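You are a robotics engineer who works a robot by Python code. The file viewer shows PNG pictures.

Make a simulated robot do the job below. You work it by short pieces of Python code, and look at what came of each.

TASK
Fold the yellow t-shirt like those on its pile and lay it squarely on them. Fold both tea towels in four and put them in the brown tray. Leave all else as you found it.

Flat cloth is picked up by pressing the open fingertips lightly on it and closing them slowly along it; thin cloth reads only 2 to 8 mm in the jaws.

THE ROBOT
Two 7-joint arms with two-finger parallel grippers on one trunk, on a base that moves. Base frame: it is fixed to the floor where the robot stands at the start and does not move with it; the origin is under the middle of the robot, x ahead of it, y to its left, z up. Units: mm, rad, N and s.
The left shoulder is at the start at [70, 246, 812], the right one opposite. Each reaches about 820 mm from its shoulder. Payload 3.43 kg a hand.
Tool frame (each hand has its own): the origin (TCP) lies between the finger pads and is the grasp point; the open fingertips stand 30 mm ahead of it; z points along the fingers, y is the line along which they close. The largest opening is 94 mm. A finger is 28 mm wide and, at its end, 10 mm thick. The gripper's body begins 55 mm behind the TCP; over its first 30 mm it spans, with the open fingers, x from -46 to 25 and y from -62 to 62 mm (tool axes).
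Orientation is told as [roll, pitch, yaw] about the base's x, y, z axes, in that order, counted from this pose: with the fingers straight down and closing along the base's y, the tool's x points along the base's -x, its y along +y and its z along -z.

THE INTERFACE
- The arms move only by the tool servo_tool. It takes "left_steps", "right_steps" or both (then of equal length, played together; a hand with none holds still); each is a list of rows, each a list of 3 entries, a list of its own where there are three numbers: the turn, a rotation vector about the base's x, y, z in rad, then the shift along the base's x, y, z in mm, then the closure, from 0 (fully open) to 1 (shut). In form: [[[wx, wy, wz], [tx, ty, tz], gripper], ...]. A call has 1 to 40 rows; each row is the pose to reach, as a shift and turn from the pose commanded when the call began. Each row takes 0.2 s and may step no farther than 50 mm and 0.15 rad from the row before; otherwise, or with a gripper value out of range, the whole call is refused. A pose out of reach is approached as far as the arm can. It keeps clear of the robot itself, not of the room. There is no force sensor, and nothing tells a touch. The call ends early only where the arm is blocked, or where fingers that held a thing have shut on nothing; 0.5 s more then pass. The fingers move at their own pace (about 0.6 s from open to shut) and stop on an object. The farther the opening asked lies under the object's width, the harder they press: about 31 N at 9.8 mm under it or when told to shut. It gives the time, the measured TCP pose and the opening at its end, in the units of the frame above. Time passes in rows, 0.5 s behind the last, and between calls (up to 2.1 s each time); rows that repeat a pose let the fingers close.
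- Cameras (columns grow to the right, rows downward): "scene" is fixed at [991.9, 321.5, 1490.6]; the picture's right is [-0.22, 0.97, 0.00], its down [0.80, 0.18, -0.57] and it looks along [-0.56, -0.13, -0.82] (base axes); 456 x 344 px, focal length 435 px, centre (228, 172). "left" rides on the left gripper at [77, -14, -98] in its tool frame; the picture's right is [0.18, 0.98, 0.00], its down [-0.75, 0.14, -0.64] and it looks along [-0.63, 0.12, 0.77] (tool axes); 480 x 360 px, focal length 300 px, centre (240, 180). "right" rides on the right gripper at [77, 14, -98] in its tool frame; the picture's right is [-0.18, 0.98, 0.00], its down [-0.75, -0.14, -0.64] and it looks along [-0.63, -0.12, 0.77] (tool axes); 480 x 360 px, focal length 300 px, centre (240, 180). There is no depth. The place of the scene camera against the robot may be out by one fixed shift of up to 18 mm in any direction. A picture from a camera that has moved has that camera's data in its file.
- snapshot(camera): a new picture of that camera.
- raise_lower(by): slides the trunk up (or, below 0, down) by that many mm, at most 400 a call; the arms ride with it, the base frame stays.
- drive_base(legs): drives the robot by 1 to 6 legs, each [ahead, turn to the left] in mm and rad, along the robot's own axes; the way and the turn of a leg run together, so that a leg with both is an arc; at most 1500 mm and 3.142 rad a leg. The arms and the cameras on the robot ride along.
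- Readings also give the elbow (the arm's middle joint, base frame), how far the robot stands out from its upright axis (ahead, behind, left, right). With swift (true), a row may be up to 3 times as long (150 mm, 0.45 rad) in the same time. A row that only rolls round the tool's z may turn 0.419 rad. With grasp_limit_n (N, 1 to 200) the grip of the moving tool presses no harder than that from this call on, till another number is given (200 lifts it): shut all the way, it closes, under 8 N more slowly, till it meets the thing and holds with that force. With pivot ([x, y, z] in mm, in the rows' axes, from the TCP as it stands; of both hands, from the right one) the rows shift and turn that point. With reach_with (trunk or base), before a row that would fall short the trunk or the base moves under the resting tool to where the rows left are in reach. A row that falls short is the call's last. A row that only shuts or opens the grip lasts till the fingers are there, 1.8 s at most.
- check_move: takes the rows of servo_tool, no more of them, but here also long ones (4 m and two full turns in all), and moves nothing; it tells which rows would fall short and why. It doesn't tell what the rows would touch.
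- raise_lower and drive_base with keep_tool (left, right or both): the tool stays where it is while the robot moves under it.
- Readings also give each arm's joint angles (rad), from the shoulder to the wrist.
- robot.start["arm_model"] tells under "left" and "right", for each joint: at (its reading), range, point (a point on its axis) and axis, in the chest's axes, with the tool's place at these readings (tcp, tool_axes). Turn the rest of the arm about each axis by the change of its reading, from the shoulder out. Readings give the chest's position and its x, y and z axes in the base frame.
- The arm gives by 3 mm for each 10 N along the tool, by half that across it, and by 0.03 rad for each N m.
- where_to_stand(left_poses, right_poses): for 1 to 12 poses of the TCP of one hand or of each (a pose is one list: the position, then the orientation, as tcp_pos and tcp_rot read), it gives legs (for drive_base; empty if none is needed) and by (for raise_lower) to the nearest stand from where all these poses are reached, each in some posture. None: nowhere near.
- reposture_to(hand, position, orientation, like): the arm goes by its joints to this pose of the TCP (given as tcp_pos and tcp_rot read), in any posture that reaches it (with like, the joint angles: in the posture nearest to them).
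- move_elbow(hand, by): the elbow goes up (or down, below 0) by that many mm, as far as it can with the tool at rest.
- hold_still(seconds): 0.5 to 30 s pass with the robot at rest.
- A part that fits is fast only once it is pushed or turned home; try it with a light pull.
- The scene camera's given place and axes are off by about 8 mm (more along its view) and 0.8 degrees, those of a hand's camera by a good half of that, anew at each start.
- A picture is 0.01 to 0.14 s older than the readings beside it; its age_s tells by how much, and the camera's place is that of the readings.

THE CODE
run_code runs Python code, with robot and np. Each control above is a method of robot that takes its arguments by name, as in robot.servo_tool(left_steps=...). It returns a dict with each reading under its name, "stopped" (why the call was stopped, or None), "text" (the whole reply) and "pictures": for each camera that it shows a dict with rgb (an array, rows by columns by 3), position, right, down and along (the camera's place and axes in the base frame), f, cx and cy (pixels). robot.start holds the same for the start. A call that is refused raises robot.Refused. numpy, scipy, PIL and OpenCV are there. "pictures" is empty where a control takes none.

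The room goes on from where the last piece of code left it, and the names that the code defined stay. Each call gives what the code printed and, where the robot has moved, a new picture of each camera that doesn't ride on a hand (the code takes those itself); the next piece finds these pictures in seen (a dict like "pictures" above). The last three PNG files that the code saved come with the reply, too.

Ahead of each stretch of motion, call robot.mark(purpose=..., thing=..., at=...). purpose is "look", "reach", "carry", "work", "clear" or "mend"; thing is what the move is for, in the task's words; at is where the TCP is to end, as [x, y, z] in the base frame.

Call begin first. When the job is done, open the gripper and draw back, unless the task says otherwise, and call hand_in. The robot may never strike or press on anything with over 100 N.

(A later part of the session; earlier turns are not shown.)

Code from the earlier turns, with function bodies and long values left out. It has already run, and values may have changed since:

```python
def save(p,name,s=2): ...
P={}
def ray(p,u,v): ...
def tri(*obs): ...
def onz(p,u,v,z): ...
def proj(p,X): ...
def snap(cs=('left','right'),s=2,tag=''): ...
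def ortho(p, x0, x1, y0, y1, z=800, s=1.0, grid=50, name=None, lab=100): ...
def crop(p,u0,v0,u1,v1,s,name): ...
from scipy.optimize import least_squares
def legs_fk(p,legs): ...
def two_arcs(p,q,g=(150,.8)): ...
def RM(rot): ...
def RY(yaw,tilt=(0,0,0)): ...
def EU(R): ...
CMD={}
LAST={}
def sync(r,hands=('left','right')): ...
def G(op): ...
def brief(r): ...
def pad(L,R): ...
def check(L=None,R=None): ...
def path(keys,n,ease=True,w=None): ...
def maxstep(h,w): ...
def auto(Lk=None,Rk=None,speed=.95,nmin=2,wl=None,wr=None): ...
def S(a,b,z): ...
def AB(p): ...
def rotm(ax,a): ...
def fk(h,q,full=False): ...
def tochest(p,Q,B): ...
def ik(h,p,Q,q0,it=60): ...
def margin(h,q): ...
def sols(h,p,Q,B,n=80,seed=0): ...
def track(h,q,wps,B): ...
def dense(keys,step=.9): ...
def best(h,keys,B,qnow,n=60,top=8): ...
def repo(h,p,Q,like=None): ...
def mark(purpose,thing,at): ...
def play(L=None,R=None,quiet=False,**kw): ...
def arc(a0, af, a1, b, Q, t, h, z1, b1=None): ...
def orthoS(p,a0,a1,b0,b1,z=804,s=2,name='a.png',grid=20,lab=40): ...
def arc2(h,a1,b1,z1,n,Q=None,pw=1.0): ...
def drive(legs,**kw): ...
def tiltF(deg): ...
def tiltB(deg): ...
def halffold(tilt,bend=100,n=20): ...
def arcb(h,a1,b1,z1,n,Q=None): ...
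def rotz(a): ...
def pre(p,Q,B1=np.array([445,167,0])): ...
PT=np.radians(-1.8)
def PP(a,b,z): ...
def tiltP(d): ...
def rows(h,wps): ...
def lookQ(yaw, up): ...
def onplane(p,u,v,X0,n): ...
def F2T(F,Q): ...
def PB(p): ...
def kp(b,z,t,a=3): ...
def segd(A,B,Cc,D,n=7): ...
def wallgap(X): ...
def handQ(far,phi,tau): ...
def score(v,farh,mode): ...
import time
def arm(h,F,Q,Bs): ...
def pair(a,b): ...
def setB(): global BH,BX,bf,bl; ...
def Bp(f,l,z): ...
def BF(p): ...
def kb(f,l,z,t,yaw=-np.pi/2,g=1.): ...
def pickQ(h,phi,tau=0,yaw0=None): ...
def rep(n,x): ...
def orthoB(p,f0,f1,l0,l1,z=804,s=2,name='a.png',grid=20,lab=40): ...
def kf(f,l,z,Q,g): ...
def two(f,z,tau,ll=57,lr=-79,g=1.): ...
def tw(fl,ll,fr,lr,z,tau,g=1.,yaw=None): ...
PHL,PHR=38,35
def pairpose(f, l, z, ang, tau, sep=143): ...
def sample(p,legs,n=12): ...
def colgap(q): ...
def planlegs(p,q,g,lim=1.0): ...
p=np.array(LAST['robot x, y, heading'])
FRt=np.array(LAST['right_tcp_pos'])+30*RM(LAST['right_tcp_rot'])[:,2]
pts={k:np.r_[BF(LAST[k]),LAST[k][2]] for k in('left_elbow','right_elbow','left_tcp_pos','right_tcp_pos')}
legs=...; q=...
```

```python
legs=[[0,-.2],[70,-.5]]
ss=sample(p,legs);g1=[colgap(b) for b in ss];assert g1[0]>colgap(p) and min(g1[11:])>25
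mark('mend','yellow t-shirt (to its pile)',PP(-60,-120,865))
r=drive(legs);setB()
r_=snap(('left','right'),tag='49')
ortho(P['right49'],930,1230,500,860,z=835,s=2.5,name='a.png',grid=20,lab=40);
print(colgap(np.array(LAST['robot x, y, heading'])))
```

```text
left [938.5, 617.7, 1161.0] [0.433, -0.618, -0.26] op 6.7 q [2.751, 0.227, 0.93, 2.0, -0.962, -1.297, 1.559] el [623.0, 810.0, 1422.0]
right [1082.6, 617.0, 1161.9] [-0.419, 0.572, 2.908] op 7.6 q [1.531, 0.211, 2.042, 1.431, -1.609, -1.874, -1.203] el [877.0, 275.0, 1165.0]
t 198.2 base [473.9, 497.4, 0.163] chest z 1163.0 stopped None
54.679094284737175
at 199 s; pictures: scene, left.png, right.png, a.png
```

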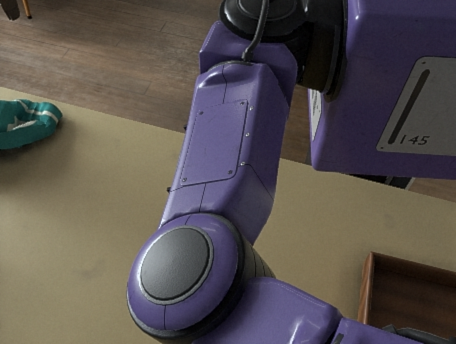

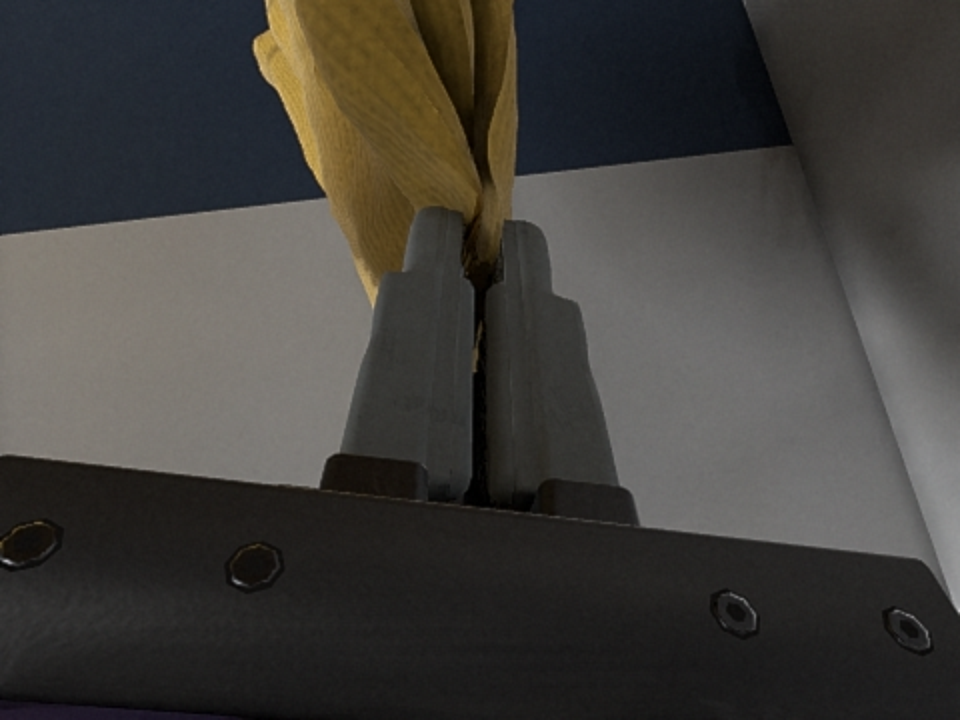

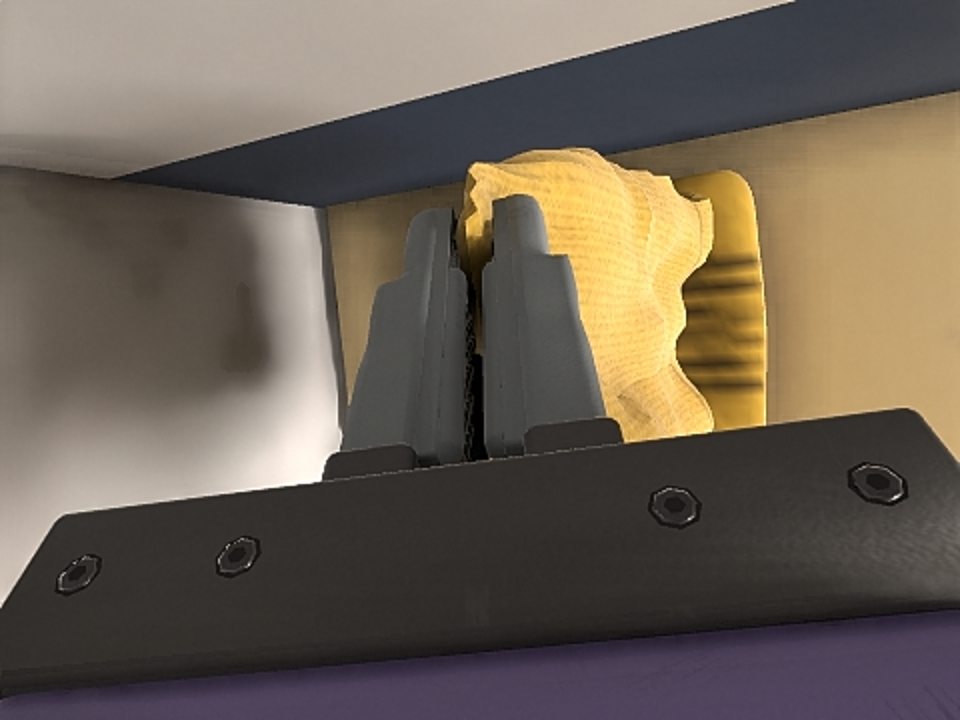

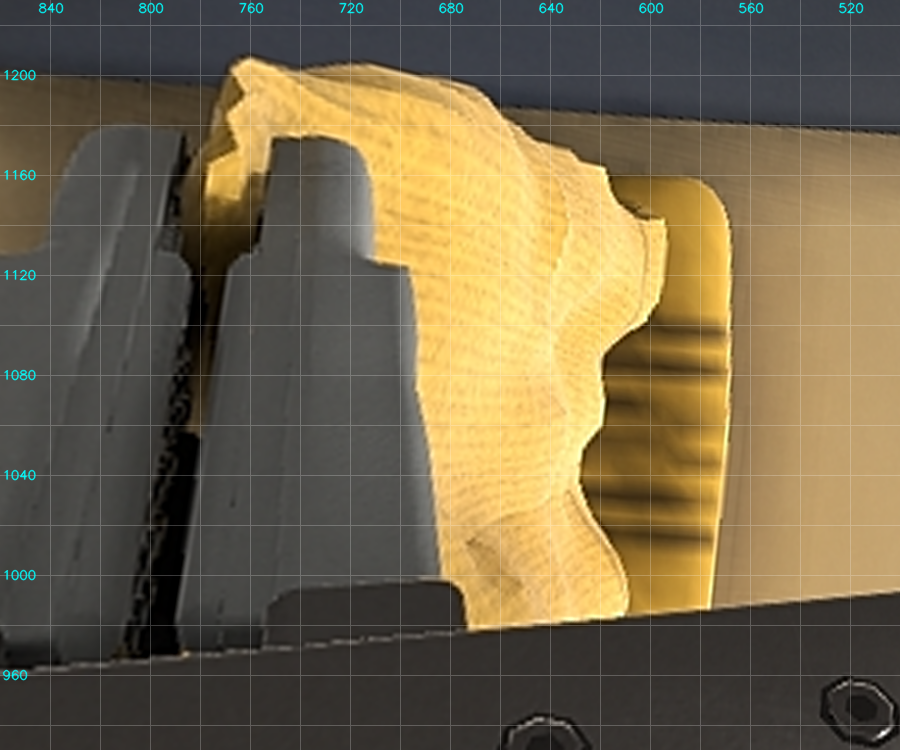

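```python
def pilepose(b,z,tau,a=10,sep=143):
    y=PT+np.pi/2;Ql=pickQ('left',PHL,tau,y);Qr=pickQ('right',PHR,tau,y)
    return (F2T(PP(a-sep/2,b,z),Ql),Ql,1.),(F2T(PP(a+sep/2,b,z),Qr),Qr,1.)
ks=[pilepose(60,1125,36,a=-8),pilepose(140,1085,48,a=8)]
ks2=[pilepose(118,1048,48),pilepose(20,962,50),pilepose(-62,890,55),pilepose(-101,855,58)]
L=path([CMD['left']]+[k[0] for k in ks],9);R=path([CMD['right']]+[k[1] for k in ks],9)
L2=path([L[-1]]+[k[0] for k in ks2],16);R2=path([R[-1]]+[k[1] for k in ks2],16)
c=check(L+L2,R+R2)
for k in (R[-1],R2[7],R2[-1]):
    p_,Q,_=k;print('cam gap',round(float(wallgap(p_+Q@np.array([88,14,-112])))),'tip gap',round(float(wallgap(p_+Q@np.array([14,0,30])))),'body low',[round((p_+Q@np.array([x,y,-55]))[2]) for x in(-46,25) for y in(-62,62)])
p_,Q,_=L2[-1];print('near cam',(p_+Q@np.array([88,-14,-112])).round(),[(p_+Q@np.array([x,y,z])).round() for x in(-46,25) for y in(-62,62) for z in (-55,-85)])
```

```text
every row is in reach
cam gap 58 tip gap 41 body low [1160, 1068, 1187, 1095]
cam gap 51 tip gap 35 body low [1040, 945, 1067, 972]
cam gap 46 tip gap 31 body low [930, 825, 952, 847]
near cam [839. 535. 874.] [array([978., 473., 853.]), array([959., 453., 865.]), array([980., 539., 958.]), array([961., 519., 971.]), array([923., 512., 830.]), array([904., 492., 842.]), array([925., 577., 935.]), array([906., 558., 947.])]
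at 201 s; pictures: scene
```

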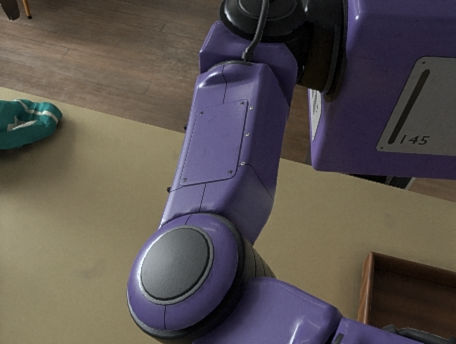

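```python
ks2=[pilepose(118,1048,48),pilepose(20,963,46),pilepose(-62,892,43),pilepose(-101,858,42)]
L2=path([L[-1]]+[k[0] for k in ks2],16);R2=path([R[-1]]+[k[1] for k in ks2],16)
p_,Q,_=L2[-1];print('near cam',(p_+Q@np.array([88,-14,-112])).round(),min([(p_+Q@np.array([x,y,z]))[2] for x in(-46,25) for y in(-62,62) for z in (-55,-85)]))
c=check(L+L2,R+R2)
assert 'short' not in c['text']
mark('carry','yellow t-shirt (lay it on the pile)',L2[-1][0])
r=play(L,R);print('elbow gap',wallgap(np.array(r['left_elbow'])))
r_=snap(('left','right'),tag='50')
ortho(P['right50'],930,1230,500,900,z=850,s=2.3,name='a.png',grid=20,lab=40);
```

```text
near cam [839. 542. 892.] 854.8522811017868
every row is in reach
left [983.4, 810.4, 1100.5] [0.953, -0.428, -0.562] op 6.7 q [2.618, 0.433, 0.569, 2.112, -1.56, -1.395, 1.436] el [643.0, 879.0, 1384.0]
right [1127.3, 805.2, 1102.3] [-0.93, 0.396, 2.632] op 7.6 q [1.489, -0.3, 1.976, 0.665, -2.039, -0.967, -1.4] el [833.0, 416.0, 1153.0]
t 203.5 base [473.9, 497.4, 0.163] chest z 1163.3 stopped None
elbow gap 104.18638139891449
at 205 s; pictures: scene, left.png, right.png, a.png
```

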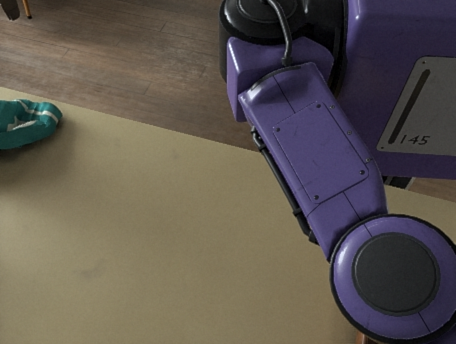

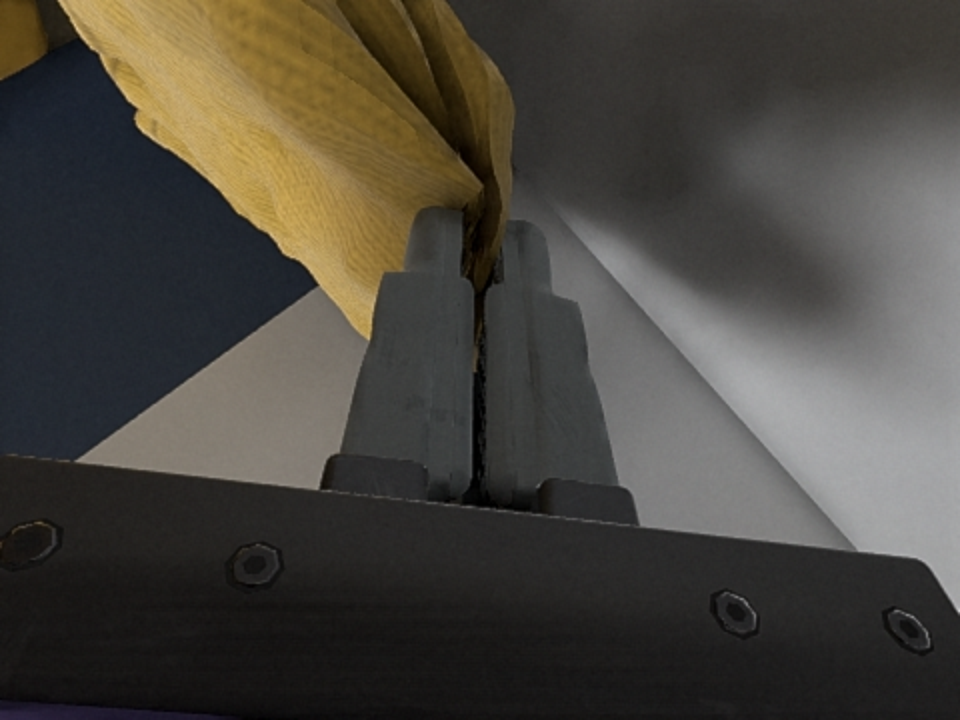

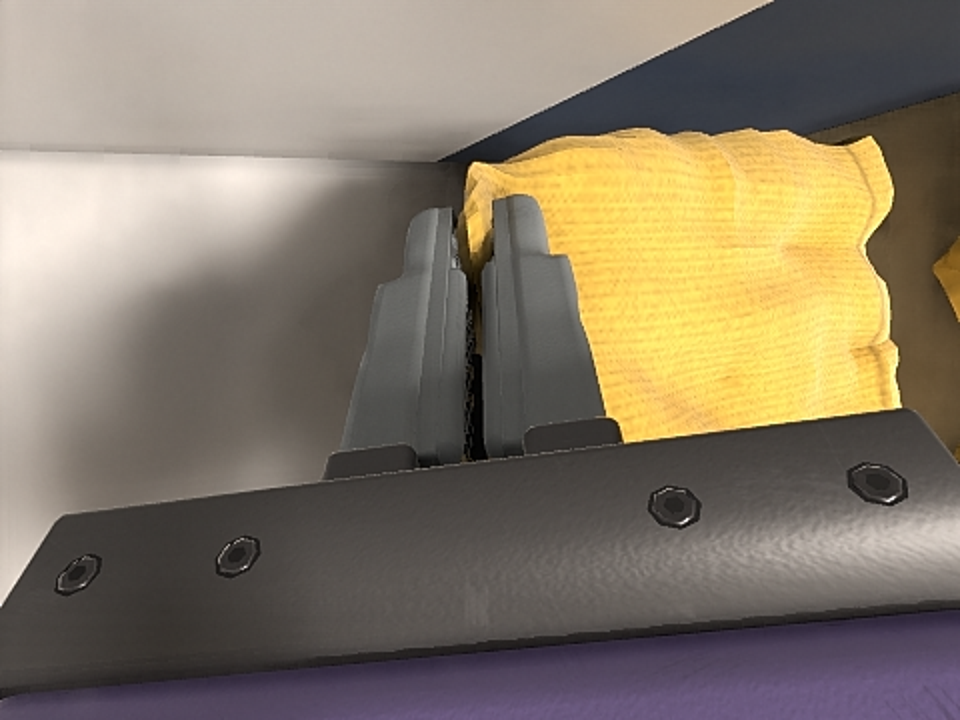

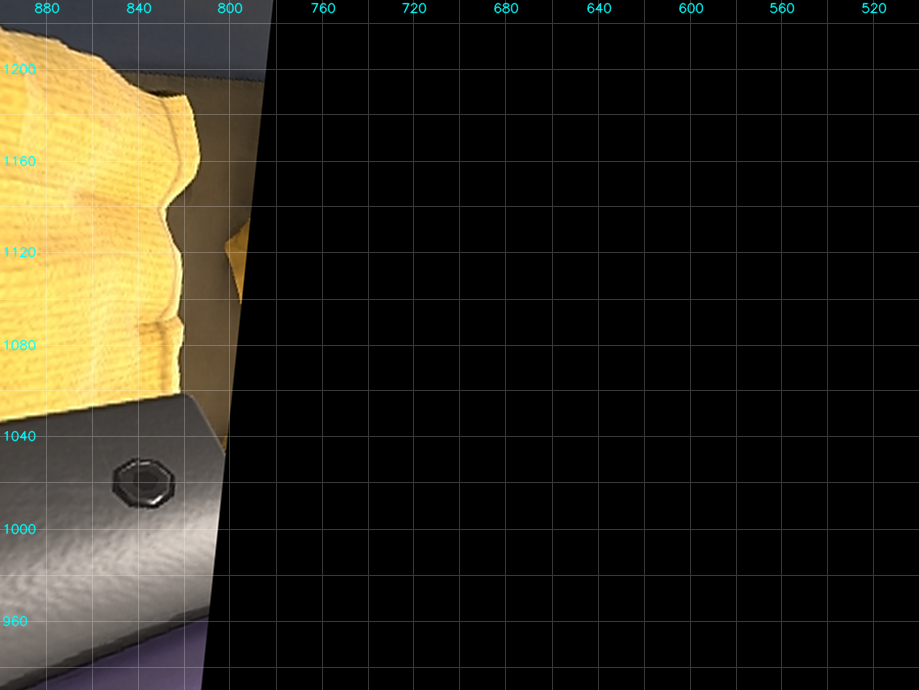

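```python
ks2=[pilepose(122,1048,48,a=1),pilepose(22,963,46,a=2),pilepose(-62,892,43,a=5),pilepose(-101,858,42,a=7)]
L2=path([CMD['left']]+[k[0] for k in ks2],18);R2=path([CMD['right']]+[k[1] for k in ks2],18)
c=check(L2,R2);assert 'short' not in c['text']
r=play(L2,R2);print('elbow gap',wallgap(np.array(r['left_elbow'])))
r_=snap(('left','right'),tag='51')
ortho(P['right51'],930,1230,500,900,z=855,s=2.3,name='a.png',grid=20,lab=40);
```

```text
every row is in reach
left [975.1, 570.6, 876.1] [0.853, -0.475, -0.513] op 6.7 q [1.857, -0.237, 0.805, 1.604, -1.478, -1.707, 2.033] el [788.0, 705.0, 1221.0]
right [1118.9, 565.5, 876.4] [-0.84, 0.443, 2.67] op 7.6 q [0.997, 0.525, 1.848, 1.508, -2.325, -0.782, -1.333] el [830.0, 181.0, 1026.0]
t 209.3 base [473.9, 497.4, 0.163] chest z 1163.1 stopped None
elbow gap 267.9212287698488
at 210 s; pictures: scene, left.png, right.png, a.png
```

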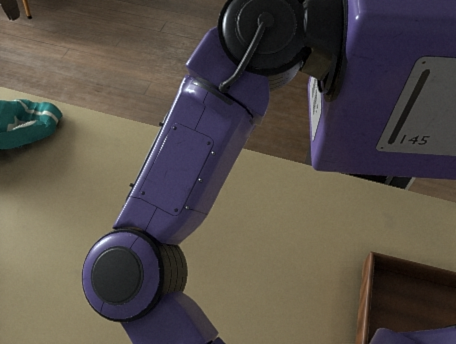

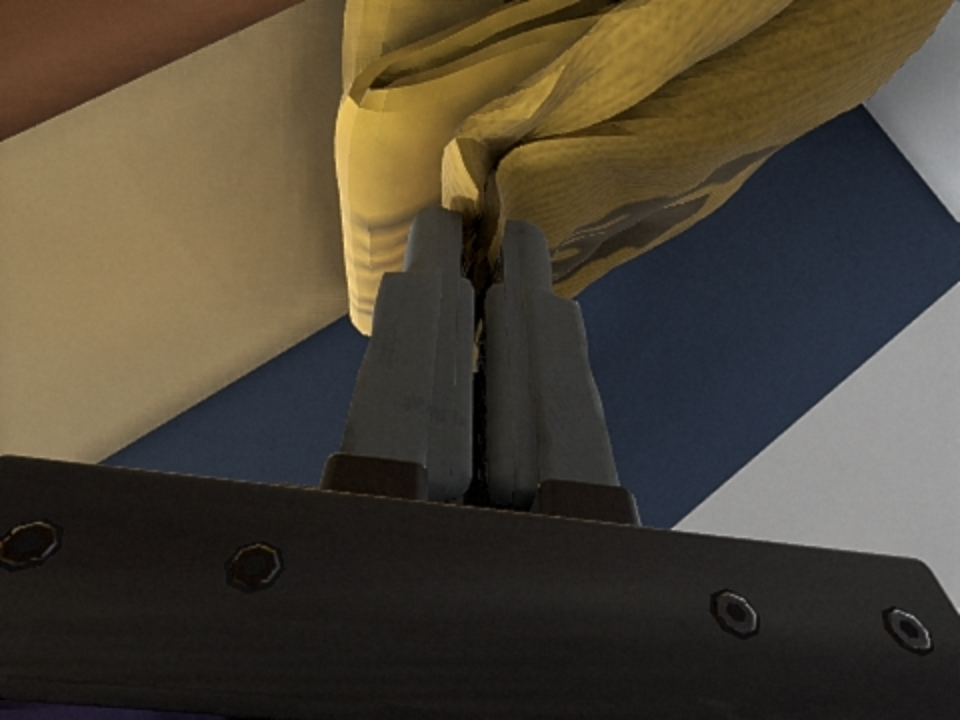

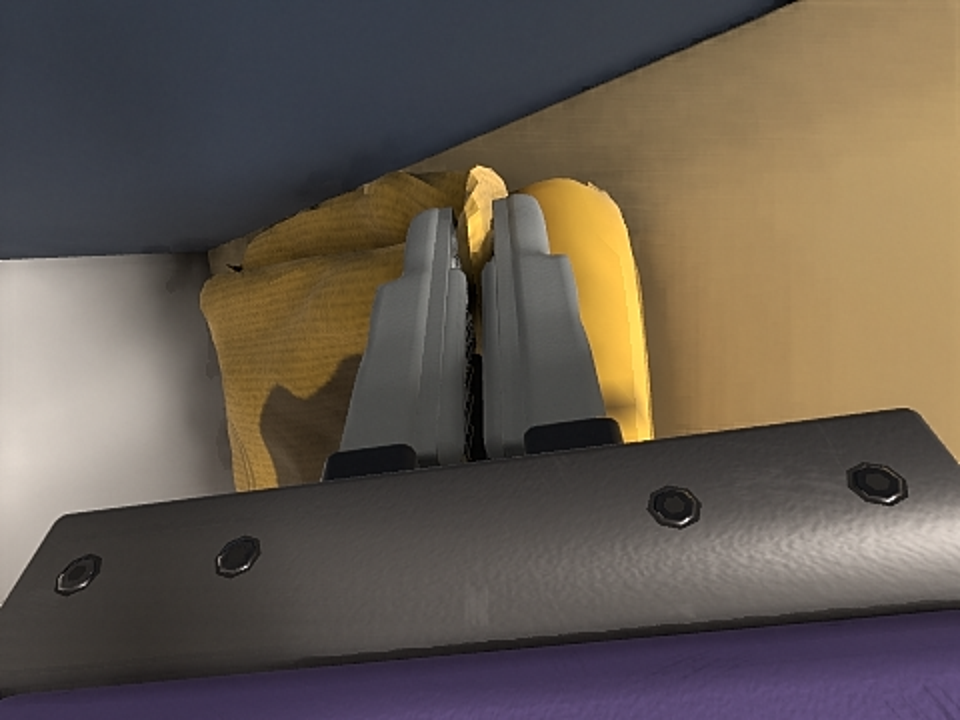

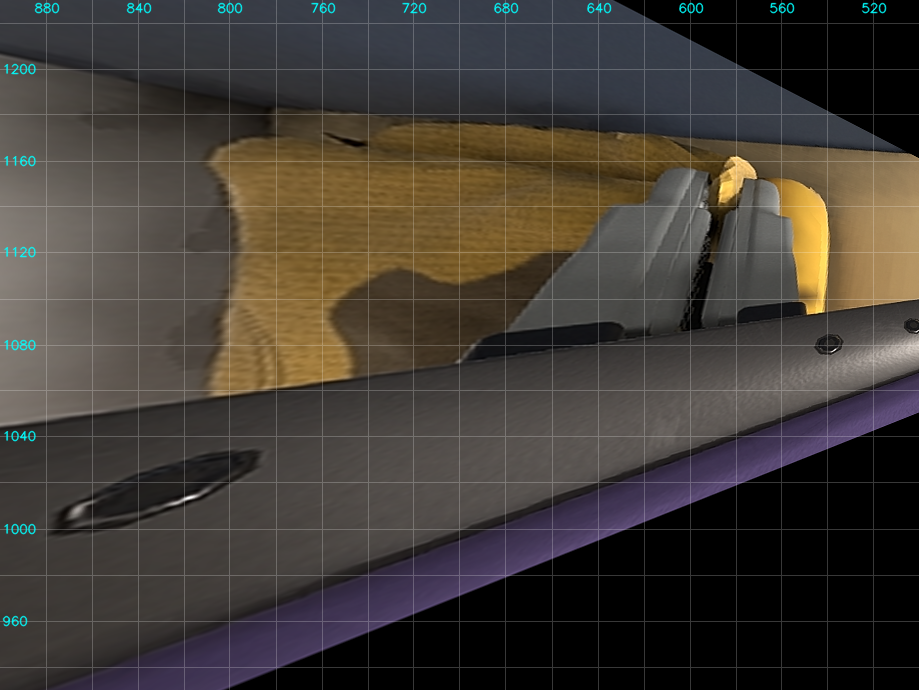

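```python
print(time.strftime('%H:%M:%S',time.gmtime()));brief(LAST)
def gk(k,op): return (k[0],k[1],G(op))
rel=[(pilepose(-101,859,42,a=7),20),(pilepose(-103,860,42,a=7),26),(pilepose(-116,862,42,a=6),28),(pilepose(-134,866,42,a=4),28),(pilepose(-150,882,42,a=-2),28)]
L=[gk(k[0],o) for k,o in rel];R=[gk(k[1],o) for k,o in rel]
QLv=lookQ(0.25,-4);QRv=pickQ('right',30,20,PT+np.pi/2)
L+=path([L[-1],(L[-1][0]+[-40,0,70],L[-1][1],G(40)),(np.array([900,620,1120]),QLv,0.)],13,w=[1,2.2])
R+=path([R[-1],(R[-1][0]+[-30,-50,70],R[-1][1],G(40)),(np.array([1010,330,1060]),QRv,G(50))],13,w=[1,2.2])
print(maxstep('left',L),maxstep('right',R));c=check(L,R)
assert 'short' not in c['text']
mark('clear','yellow t-shirt',L[-1][0])
r=play(L,R);print('elbow gap',wallgap(np.array(r['left_elbow'])))
r_=snap(('left','right'),tag='52')
ortho(P['left52'],920,1220,520,860,z=858,s=2.6,name='a.png',grid=20,lab=40);
```

```text
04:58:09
left [975.1, 570.6, 876.1] [0.853, -0.475, -0.513] op 6.7 q [1.857, -0.237, 0.805, 1.604, -1.478, -1.707, 2.033] el [788.0, 705.0, 1221.0]
right [1118.9, 565.5, 876.4] [-0.84, 0.443, 2.67] op 7.6 q [0.997, 0.525, 1.848, 1.508, -2.325, -0.782, -1.333] el [830.0, 181.0, 1026.0]
t 209.3 base [473.9, 497.4, 0.163] chest z 1163.1 stopped None
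1.0301945748433945 0.49594826120704766
every row is in reach
Traceback (most recent call last):
  File "code81", line 12, in <module>
    r=play(L,R);print('elbow gap',wallgap(np.array(r['left_elbow'])))
  File "code15", line 7, in play
    r=robot.servo_tool(**a,**kw);LAST.update(r)
Refused: row 11 steps farther than a row can; nothing moved
at 213 s; pictures: scene
```

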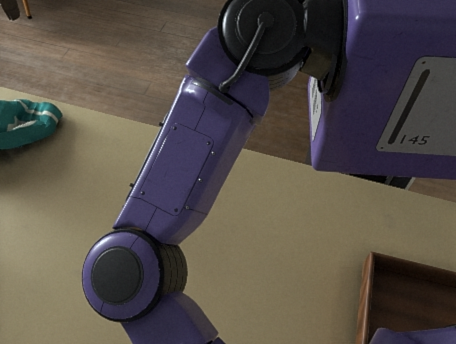

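```python
L=[gk(k[0],o) for k,o in rel];R=[gk(k[1],o) for k,o in rel]
QLv=lookQ(0.35,-4)
L+=path([L[-1],(L[-1][0]+[-40,0,70],L[-1][1],G(40)),(np.array([915,600,1120]),QLv,0.)],16,w=[1,2.8])
R+=path([R[-1],(R[-1][0]+[-30,-50,70],R[-1][1],G(40)),(np.array([1010,330,1060]),QRv,G(50))],16,w=[1,2.8])
print(maxstep('left',L),maxstep('right',R));c=check(L,R)
assert 'short' not in c['text'] and maxstep('left',L)<1
mark('clear','yellow t-shirt',L[-1][0])
r=play(L,R);print('elbow gap',wallgap(np.array(r['left_elbow'])))
r_=snap(('left','right'),tag='52')
ortho(P['left52'],920,1220,520,860,z=858,s=2.6,name='a.png',grid=20,lab=40);
```

```text
0.8138414699430974 0.4681879964287847
every row is in reach
left [914.7, 600.3, 1120.0] [-0.002, 0.072, 0.351] op 94.1 q [2.063, 0.421, 1.415, 1.649, -0.412, -1.957, 2.025] el [733.0, 879.0, 1290.0]
right [1009.2, 329.9, 1060.5] [-0.396, 0.492, 2.916] op 50.6 q [1.361, 1.34, 1.958, 2.232, -1.414, -1.442, -1.517] el [723.0, 6.0, 1155.0]
t 221.1 base [473.9, 497.4, 0.163] chest z 1163.5 stopped None
elbow gap 98.06500523904215
at 221 s; pictures: scene, left.png, right.png, a.png
```

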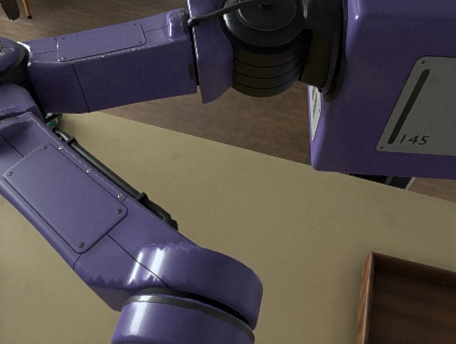

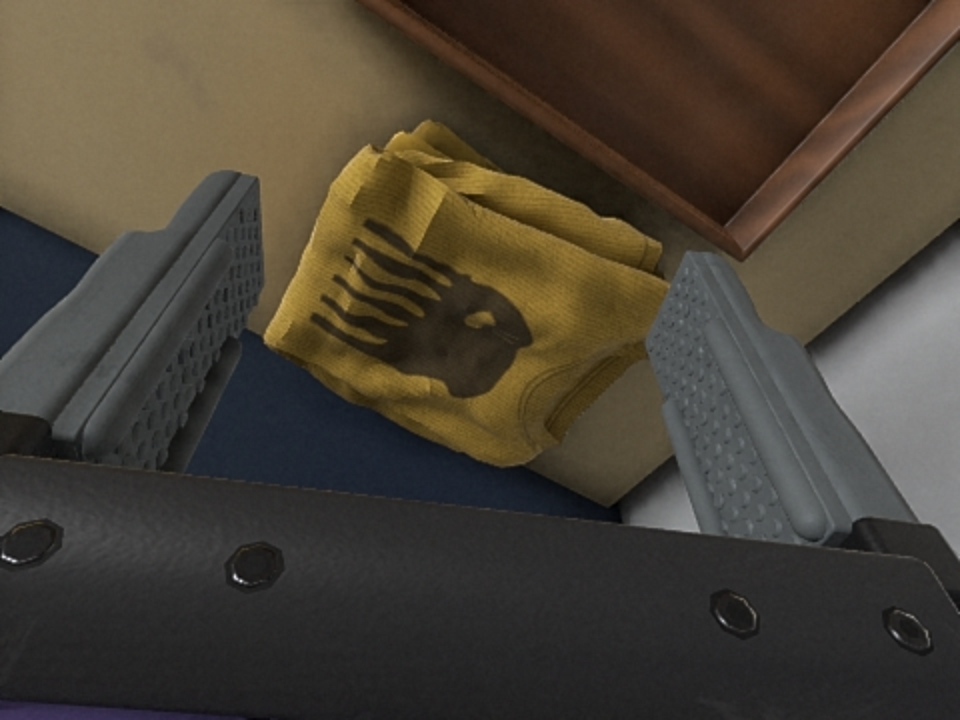

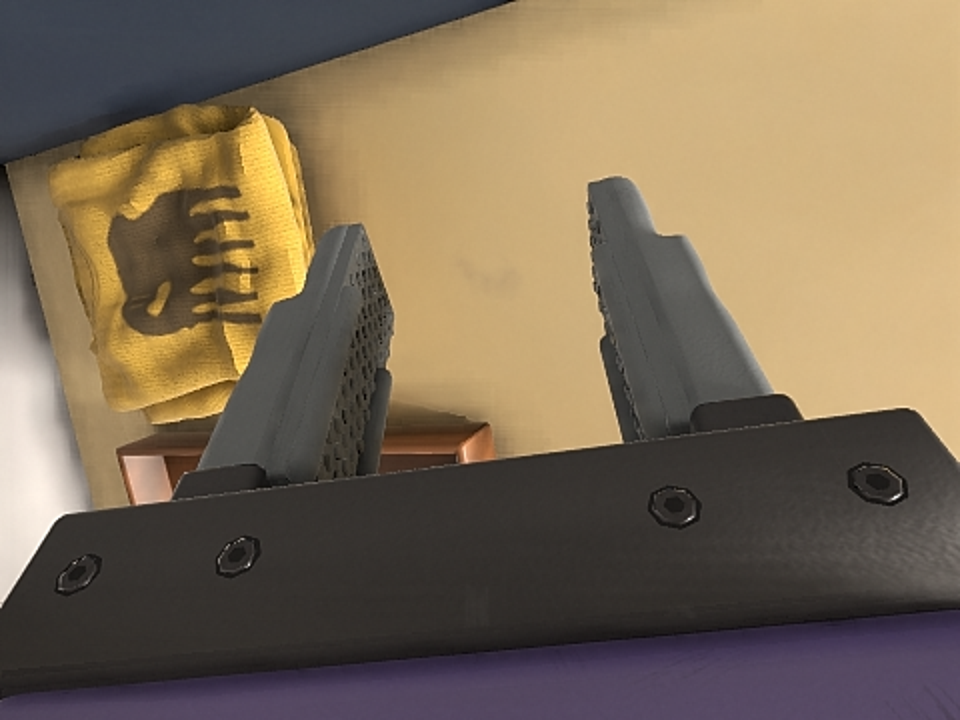

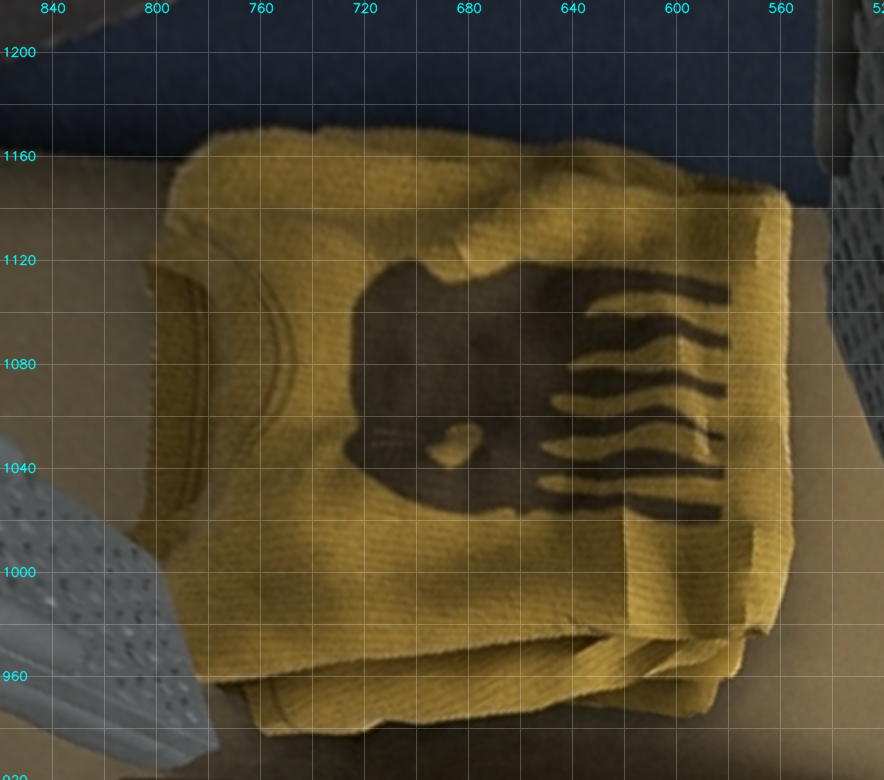

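```python
l52,r52=P['left52'],P['right52']
for n,a,b in [('spot',(480,320),(159,296)),('stripe end near',(367,222),(262,319)),('stripe end far',(313,315),(241,192)),('print top near',(532,341),(127,318)),('print notch',(447,392),(118,219)),('far fold corner',(264,341),(252,108)),('hem near corner',(662,244),(148,422)),('far shoulder',(515,465),(52,168))]:
    x,e=tri((l52,a[0]/2,a[1]/2),(r52,b[0]/2,b[1]/2));print(n,x,PB(x),e)
crop(l52,120,50,350,240,4,'c.png');crop(r52,10,40,170,225,5,'b.png')
ortho(r52,920,1220,520,860,z=850,s=2.6,name='a.png',grid=20,lab=40);
```

```text
spot [1048.   683.4  864.7] [-13.9  -2. ] [2.6, 2.6]
stripe end near [1018.3  583.8  868.8] [ -40.5 -102.5] [1.5, 1.5]
stripe end far [1102.6  580.   863.8] [  43.9 -103.7] [1.4, 1.4]
print top near [1038.9  721.1  870.3] [-24.2  35.4] [0.1, 0.1]
print notch [1107.6  690.1  876.1] [45.4  6.5] [1.7, 1.7]
far fold corner [1149.4  558.4  857. ] [  91.3 -123.8] [3.9, 3.9]
hem near corner [945.3 769.5 841.8] [-119.3   80.8] [4.7, 4.7]
far shoulder [1170.2  792.2  848.7] [104.8 110.5] [2.0, 2.0]
at 221 s; pictures: c.png, b.png, a.png
```

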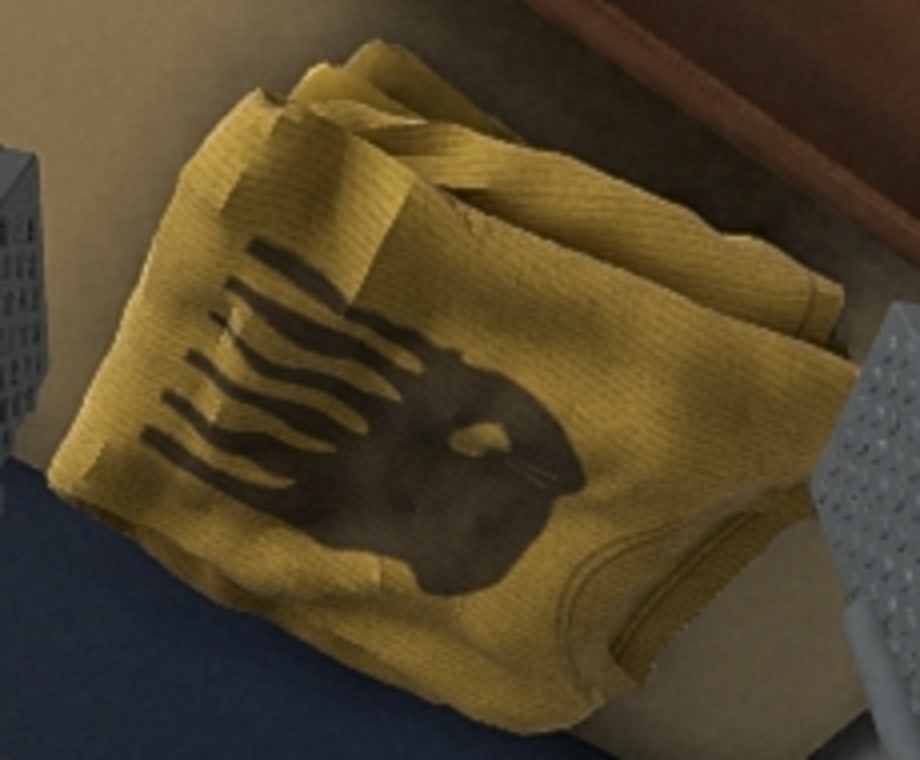

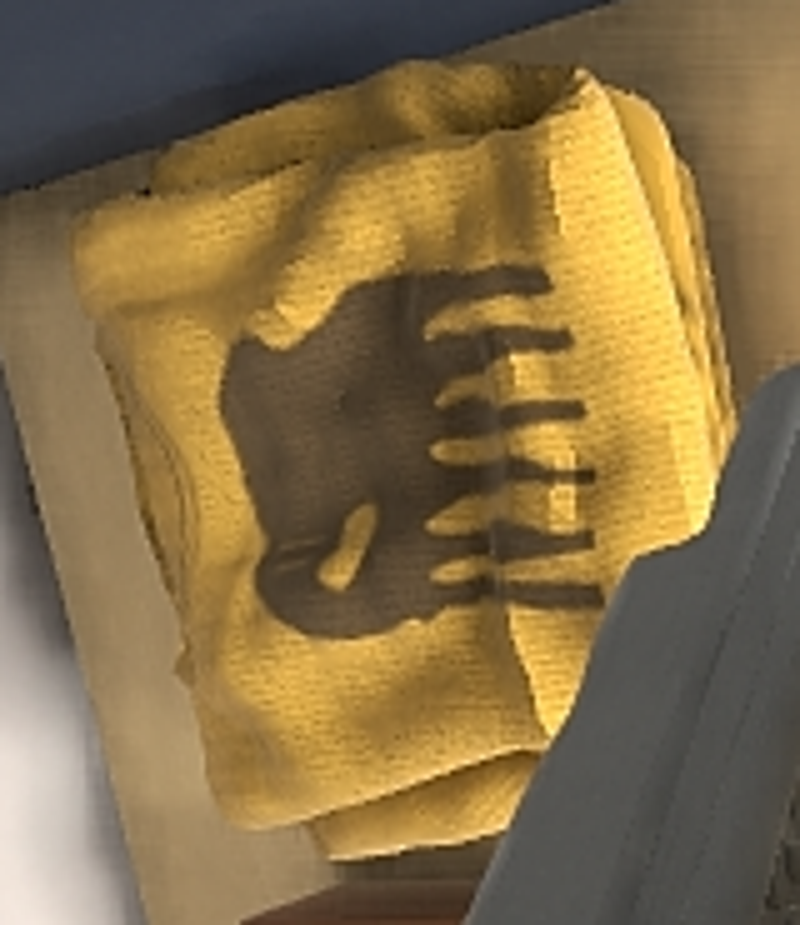

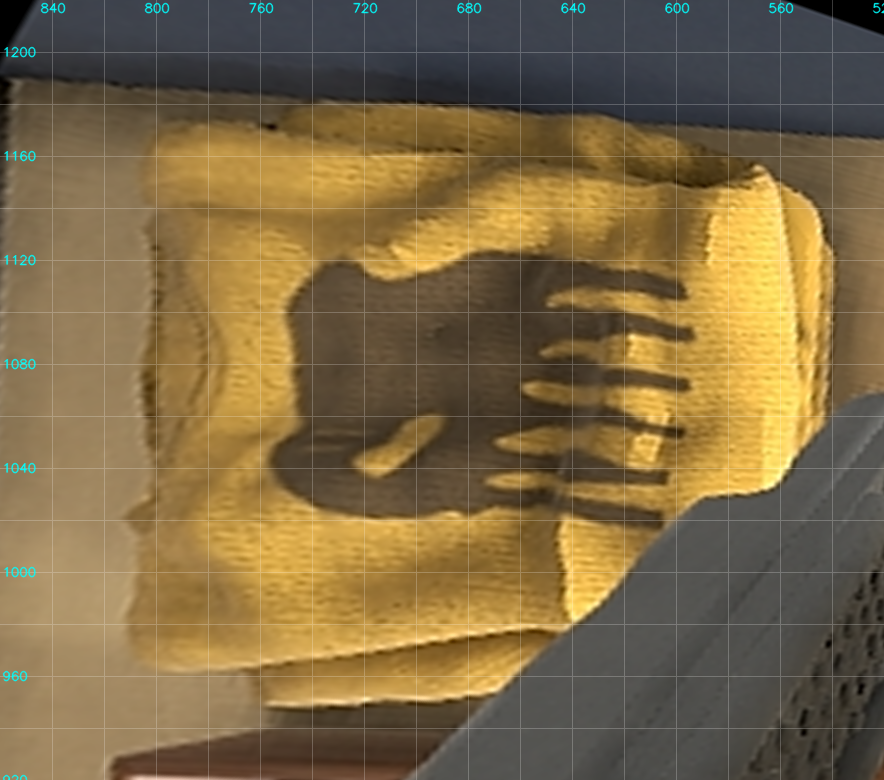

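```python
x,e=tri((l52,742/2,259/2),(r52,117/2,450/2));print('tray far-left corner',x,e)
for z in (840,848):
    print(z,[onz(l52,u/2,v/2,z).round() for u,v in [(360,0),(560,135),(742,259)]],[onz(r52,u/2,v/2,z).round() for u,v in [(117,450),(180,434),(492,423)]])
for z in (832,842):
    print('crease',z,[onz(l52,120+u/4,50+v/4,z).round() for u,v in [(440,123),(560,155),(715,235),(760,235),(843,290)]],[onz(r52,10+u/5,40+v/5,z).round() for u,v in [(330,860),(500,832)]])
print('far',[onz(r52,10+u/5,40+v/5,845).round() for u,v in [(165,150),(300,98),(420,60),(560,68)]])
print('wall',[onz(r52,u/2,v/2,802).round() for u,v in [(10,163),(250,92),(510,2)]])
```

```text
tray far-left corner [923.4 824.1 843. ] [2.7, 2.7]
840 [array([914., 528., 840.]), array([917., 664., 840.]), array([921., 824., 840.])] [array([924., 832., 840.]), array([935., 739., 840.]), array([928., 443., 840.])]
848 [array([913., 529., 848.]), array([916., 662., 848.]), array([920., 819., 848.])] [array([927., 819., 848.]), array([938., 728., 848.]), array([931., 439., 848.])]
crease 832 [array([965., 620., 832.]), array([954., 659., 832.]), array([950., 720., 832.]), array([943., 734., 832.]), array([944., 772., 832.])] [array([944., 784., 832.]), array([949., 694., 832.])]
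crease 842 [array([962., 618., 842.]), array([952., 657., 842.]), array([948., 716., 842.]), array([940., 729., 842.]), array([942., 767., 842.])] [array([947., 769., 842.]), array([951., 682., 842.])]
far [array([1183.,  749.,  845.]), array([1181.,  682.,  845.]), array([1177.,  630.,  845.]), array([1161.,  579.,  845.])]
wall [array([1214.,  934.,  802.]), array([1187.,  610.,  802.]), array([1176.,  397.,  802.])]
at 221 s; pictures: none, as the robot has not moved
```

```python
Qs=pickQ('left',0,7,PT)
def ks_(x,y,z,op): return (F2T(np.array([x,y,z]),Qs),Qs,G(op))
mark('work','yellow t-shirt (square its near side on the pile)',ks_(995,712,841,54)[0])
r=robot.move_elbow(hand='left',by=70);LAST.update(r);brief(r)
L,_=auto([ks_(975,690,960,80),ks_(982,712,895,80)],None,wl=[3,1])
c=check(L);assert 'short' not in c['text']
h=len(L)//2
r=play(L[:h]);g=wallgap(np.array(r['left_elbow']));print('elbow gap',g)
if g>95:
    r=play(L[h:]);print('elbow gap',wallgap(np.array(r['left_elbow'])))
r_=snap(('left','right'),tag='53')
```

```text
left [914.3, 600.0, 1120.4] [-0.002, 0.072, 0.351] op 94.1 q [2.389, 0.311, 1.035, 1.649, -0.232, -1.653, 1.705] el [697.0, 845.0, 1360.0]
right [1009.0, 329.7, 1060.4] [-0.396, 0.492, 2.916] op 50.6 q [1.361, 1.34, 1.958, 2.232, -1.415, -1.442, -1.517] el [724.0, 6.0, 1155.0]
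t 222.1 base [473.9, 497.4, 0.163] chest z 1163.3 stopped None
every row is in reach
left [955.8, 661.4, 1046.2] [0.061, -0.009, -0.883] op 85.0 q [2.037, 0.517, 1.225, 1.71, -0.726, -1.702, 0.572] el [725.0, 905.0, 1274.0]
right [1009.3, 330.3, 1060.3] [-0.396, 0.492, 2.916] op 50.6 q [1.36, 1.34, 1.958, 2.232, -1.415, -1.44, -1.518] el [724.0, 6.0, 1155.0]
t 224.9 base [473.9, 497.4, 0.163] chest z 1163.6 stopped None
elbow gap 72.6693363146384
at 225 s; pictures: scene, left.png, right.png
```

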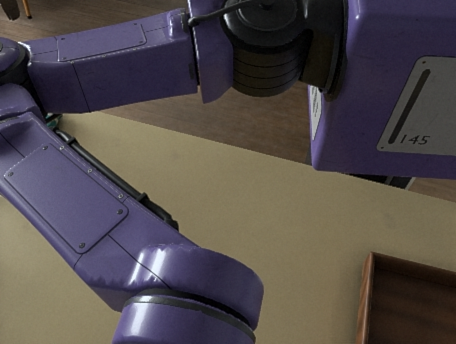

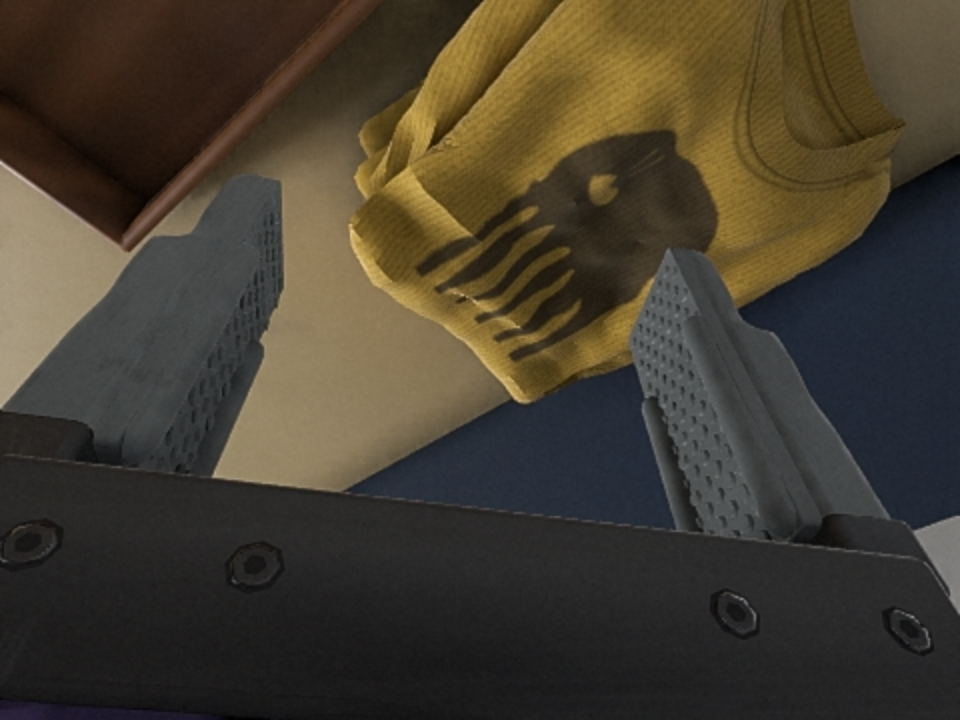

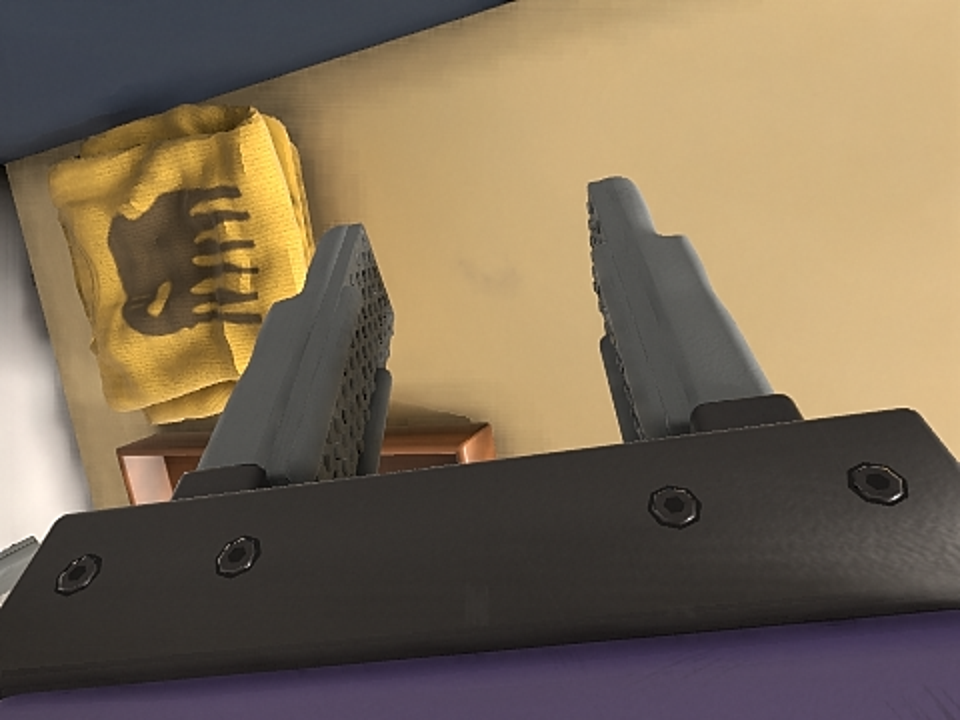

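```python
r=drive([[-110,0]],keep_tool='left');setB();g=wallgap(np.array(r['left_elbow']));print('elbow gap',g)
L,_=auto([ks_(978,700,950,80),ks_(982,712,890,80)],None,wl=[2,1])
c=check(L);assert 'short' not in c['text'] and g>95
r=play(L);print('elbow gap',wallgap(np.array(r['left_elbow'])))
r_=snap(('left','right'),tag='54')
ortho(P['left54'],890,1100,560,760,z=842,s=4,name='a.png',grid=10,lab=20);
```

```text
left [953.8, 662.7, 1047.3] [0.061, -0.009, -0.878] op 85.0 q [1.908, 0.279, 1.236, 1.134, -0.679, -1.784, 0.3] el [656.0, 828.0, 1248.0]
right [900.2, 313.5, 1060.7] [-0.396, 0.492, 2.92] op 50.6 q [1.361, 1.339, 1.958, 2.231, -1.414, -1.442, -1.518] el [617.0, -12.0, 1154.0]
t 227.6 base [368.3, 474.8, 0.165] chest z 1162.7 stopped None
elbow gap 154.18408084088213
every row is in reach
left [979.1, 712.3, 918.9] [0.124, 0.002, -1.602] op 81.9 q [1.604, 0.382, 1.335, 1.107, -1.061, -1.522, -0.602] el [658.0, 857.0, 1165.0]
right [901.3, 313.7, 1060.2] [-0.396, 0.492, 2.92] op 50.6 q [1.361, 1.339, 1.958, 2.231, -1.414, -1.442, -1.518] el [617.0, -12.0, 1154.0]
t 230.2 base [368.5, 474.8, 0.163] chest z 1162.7 stopped None
elbow gap 125.11520617331908
at 230 s; pictures: scene, left.png, right.png, a.png
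```

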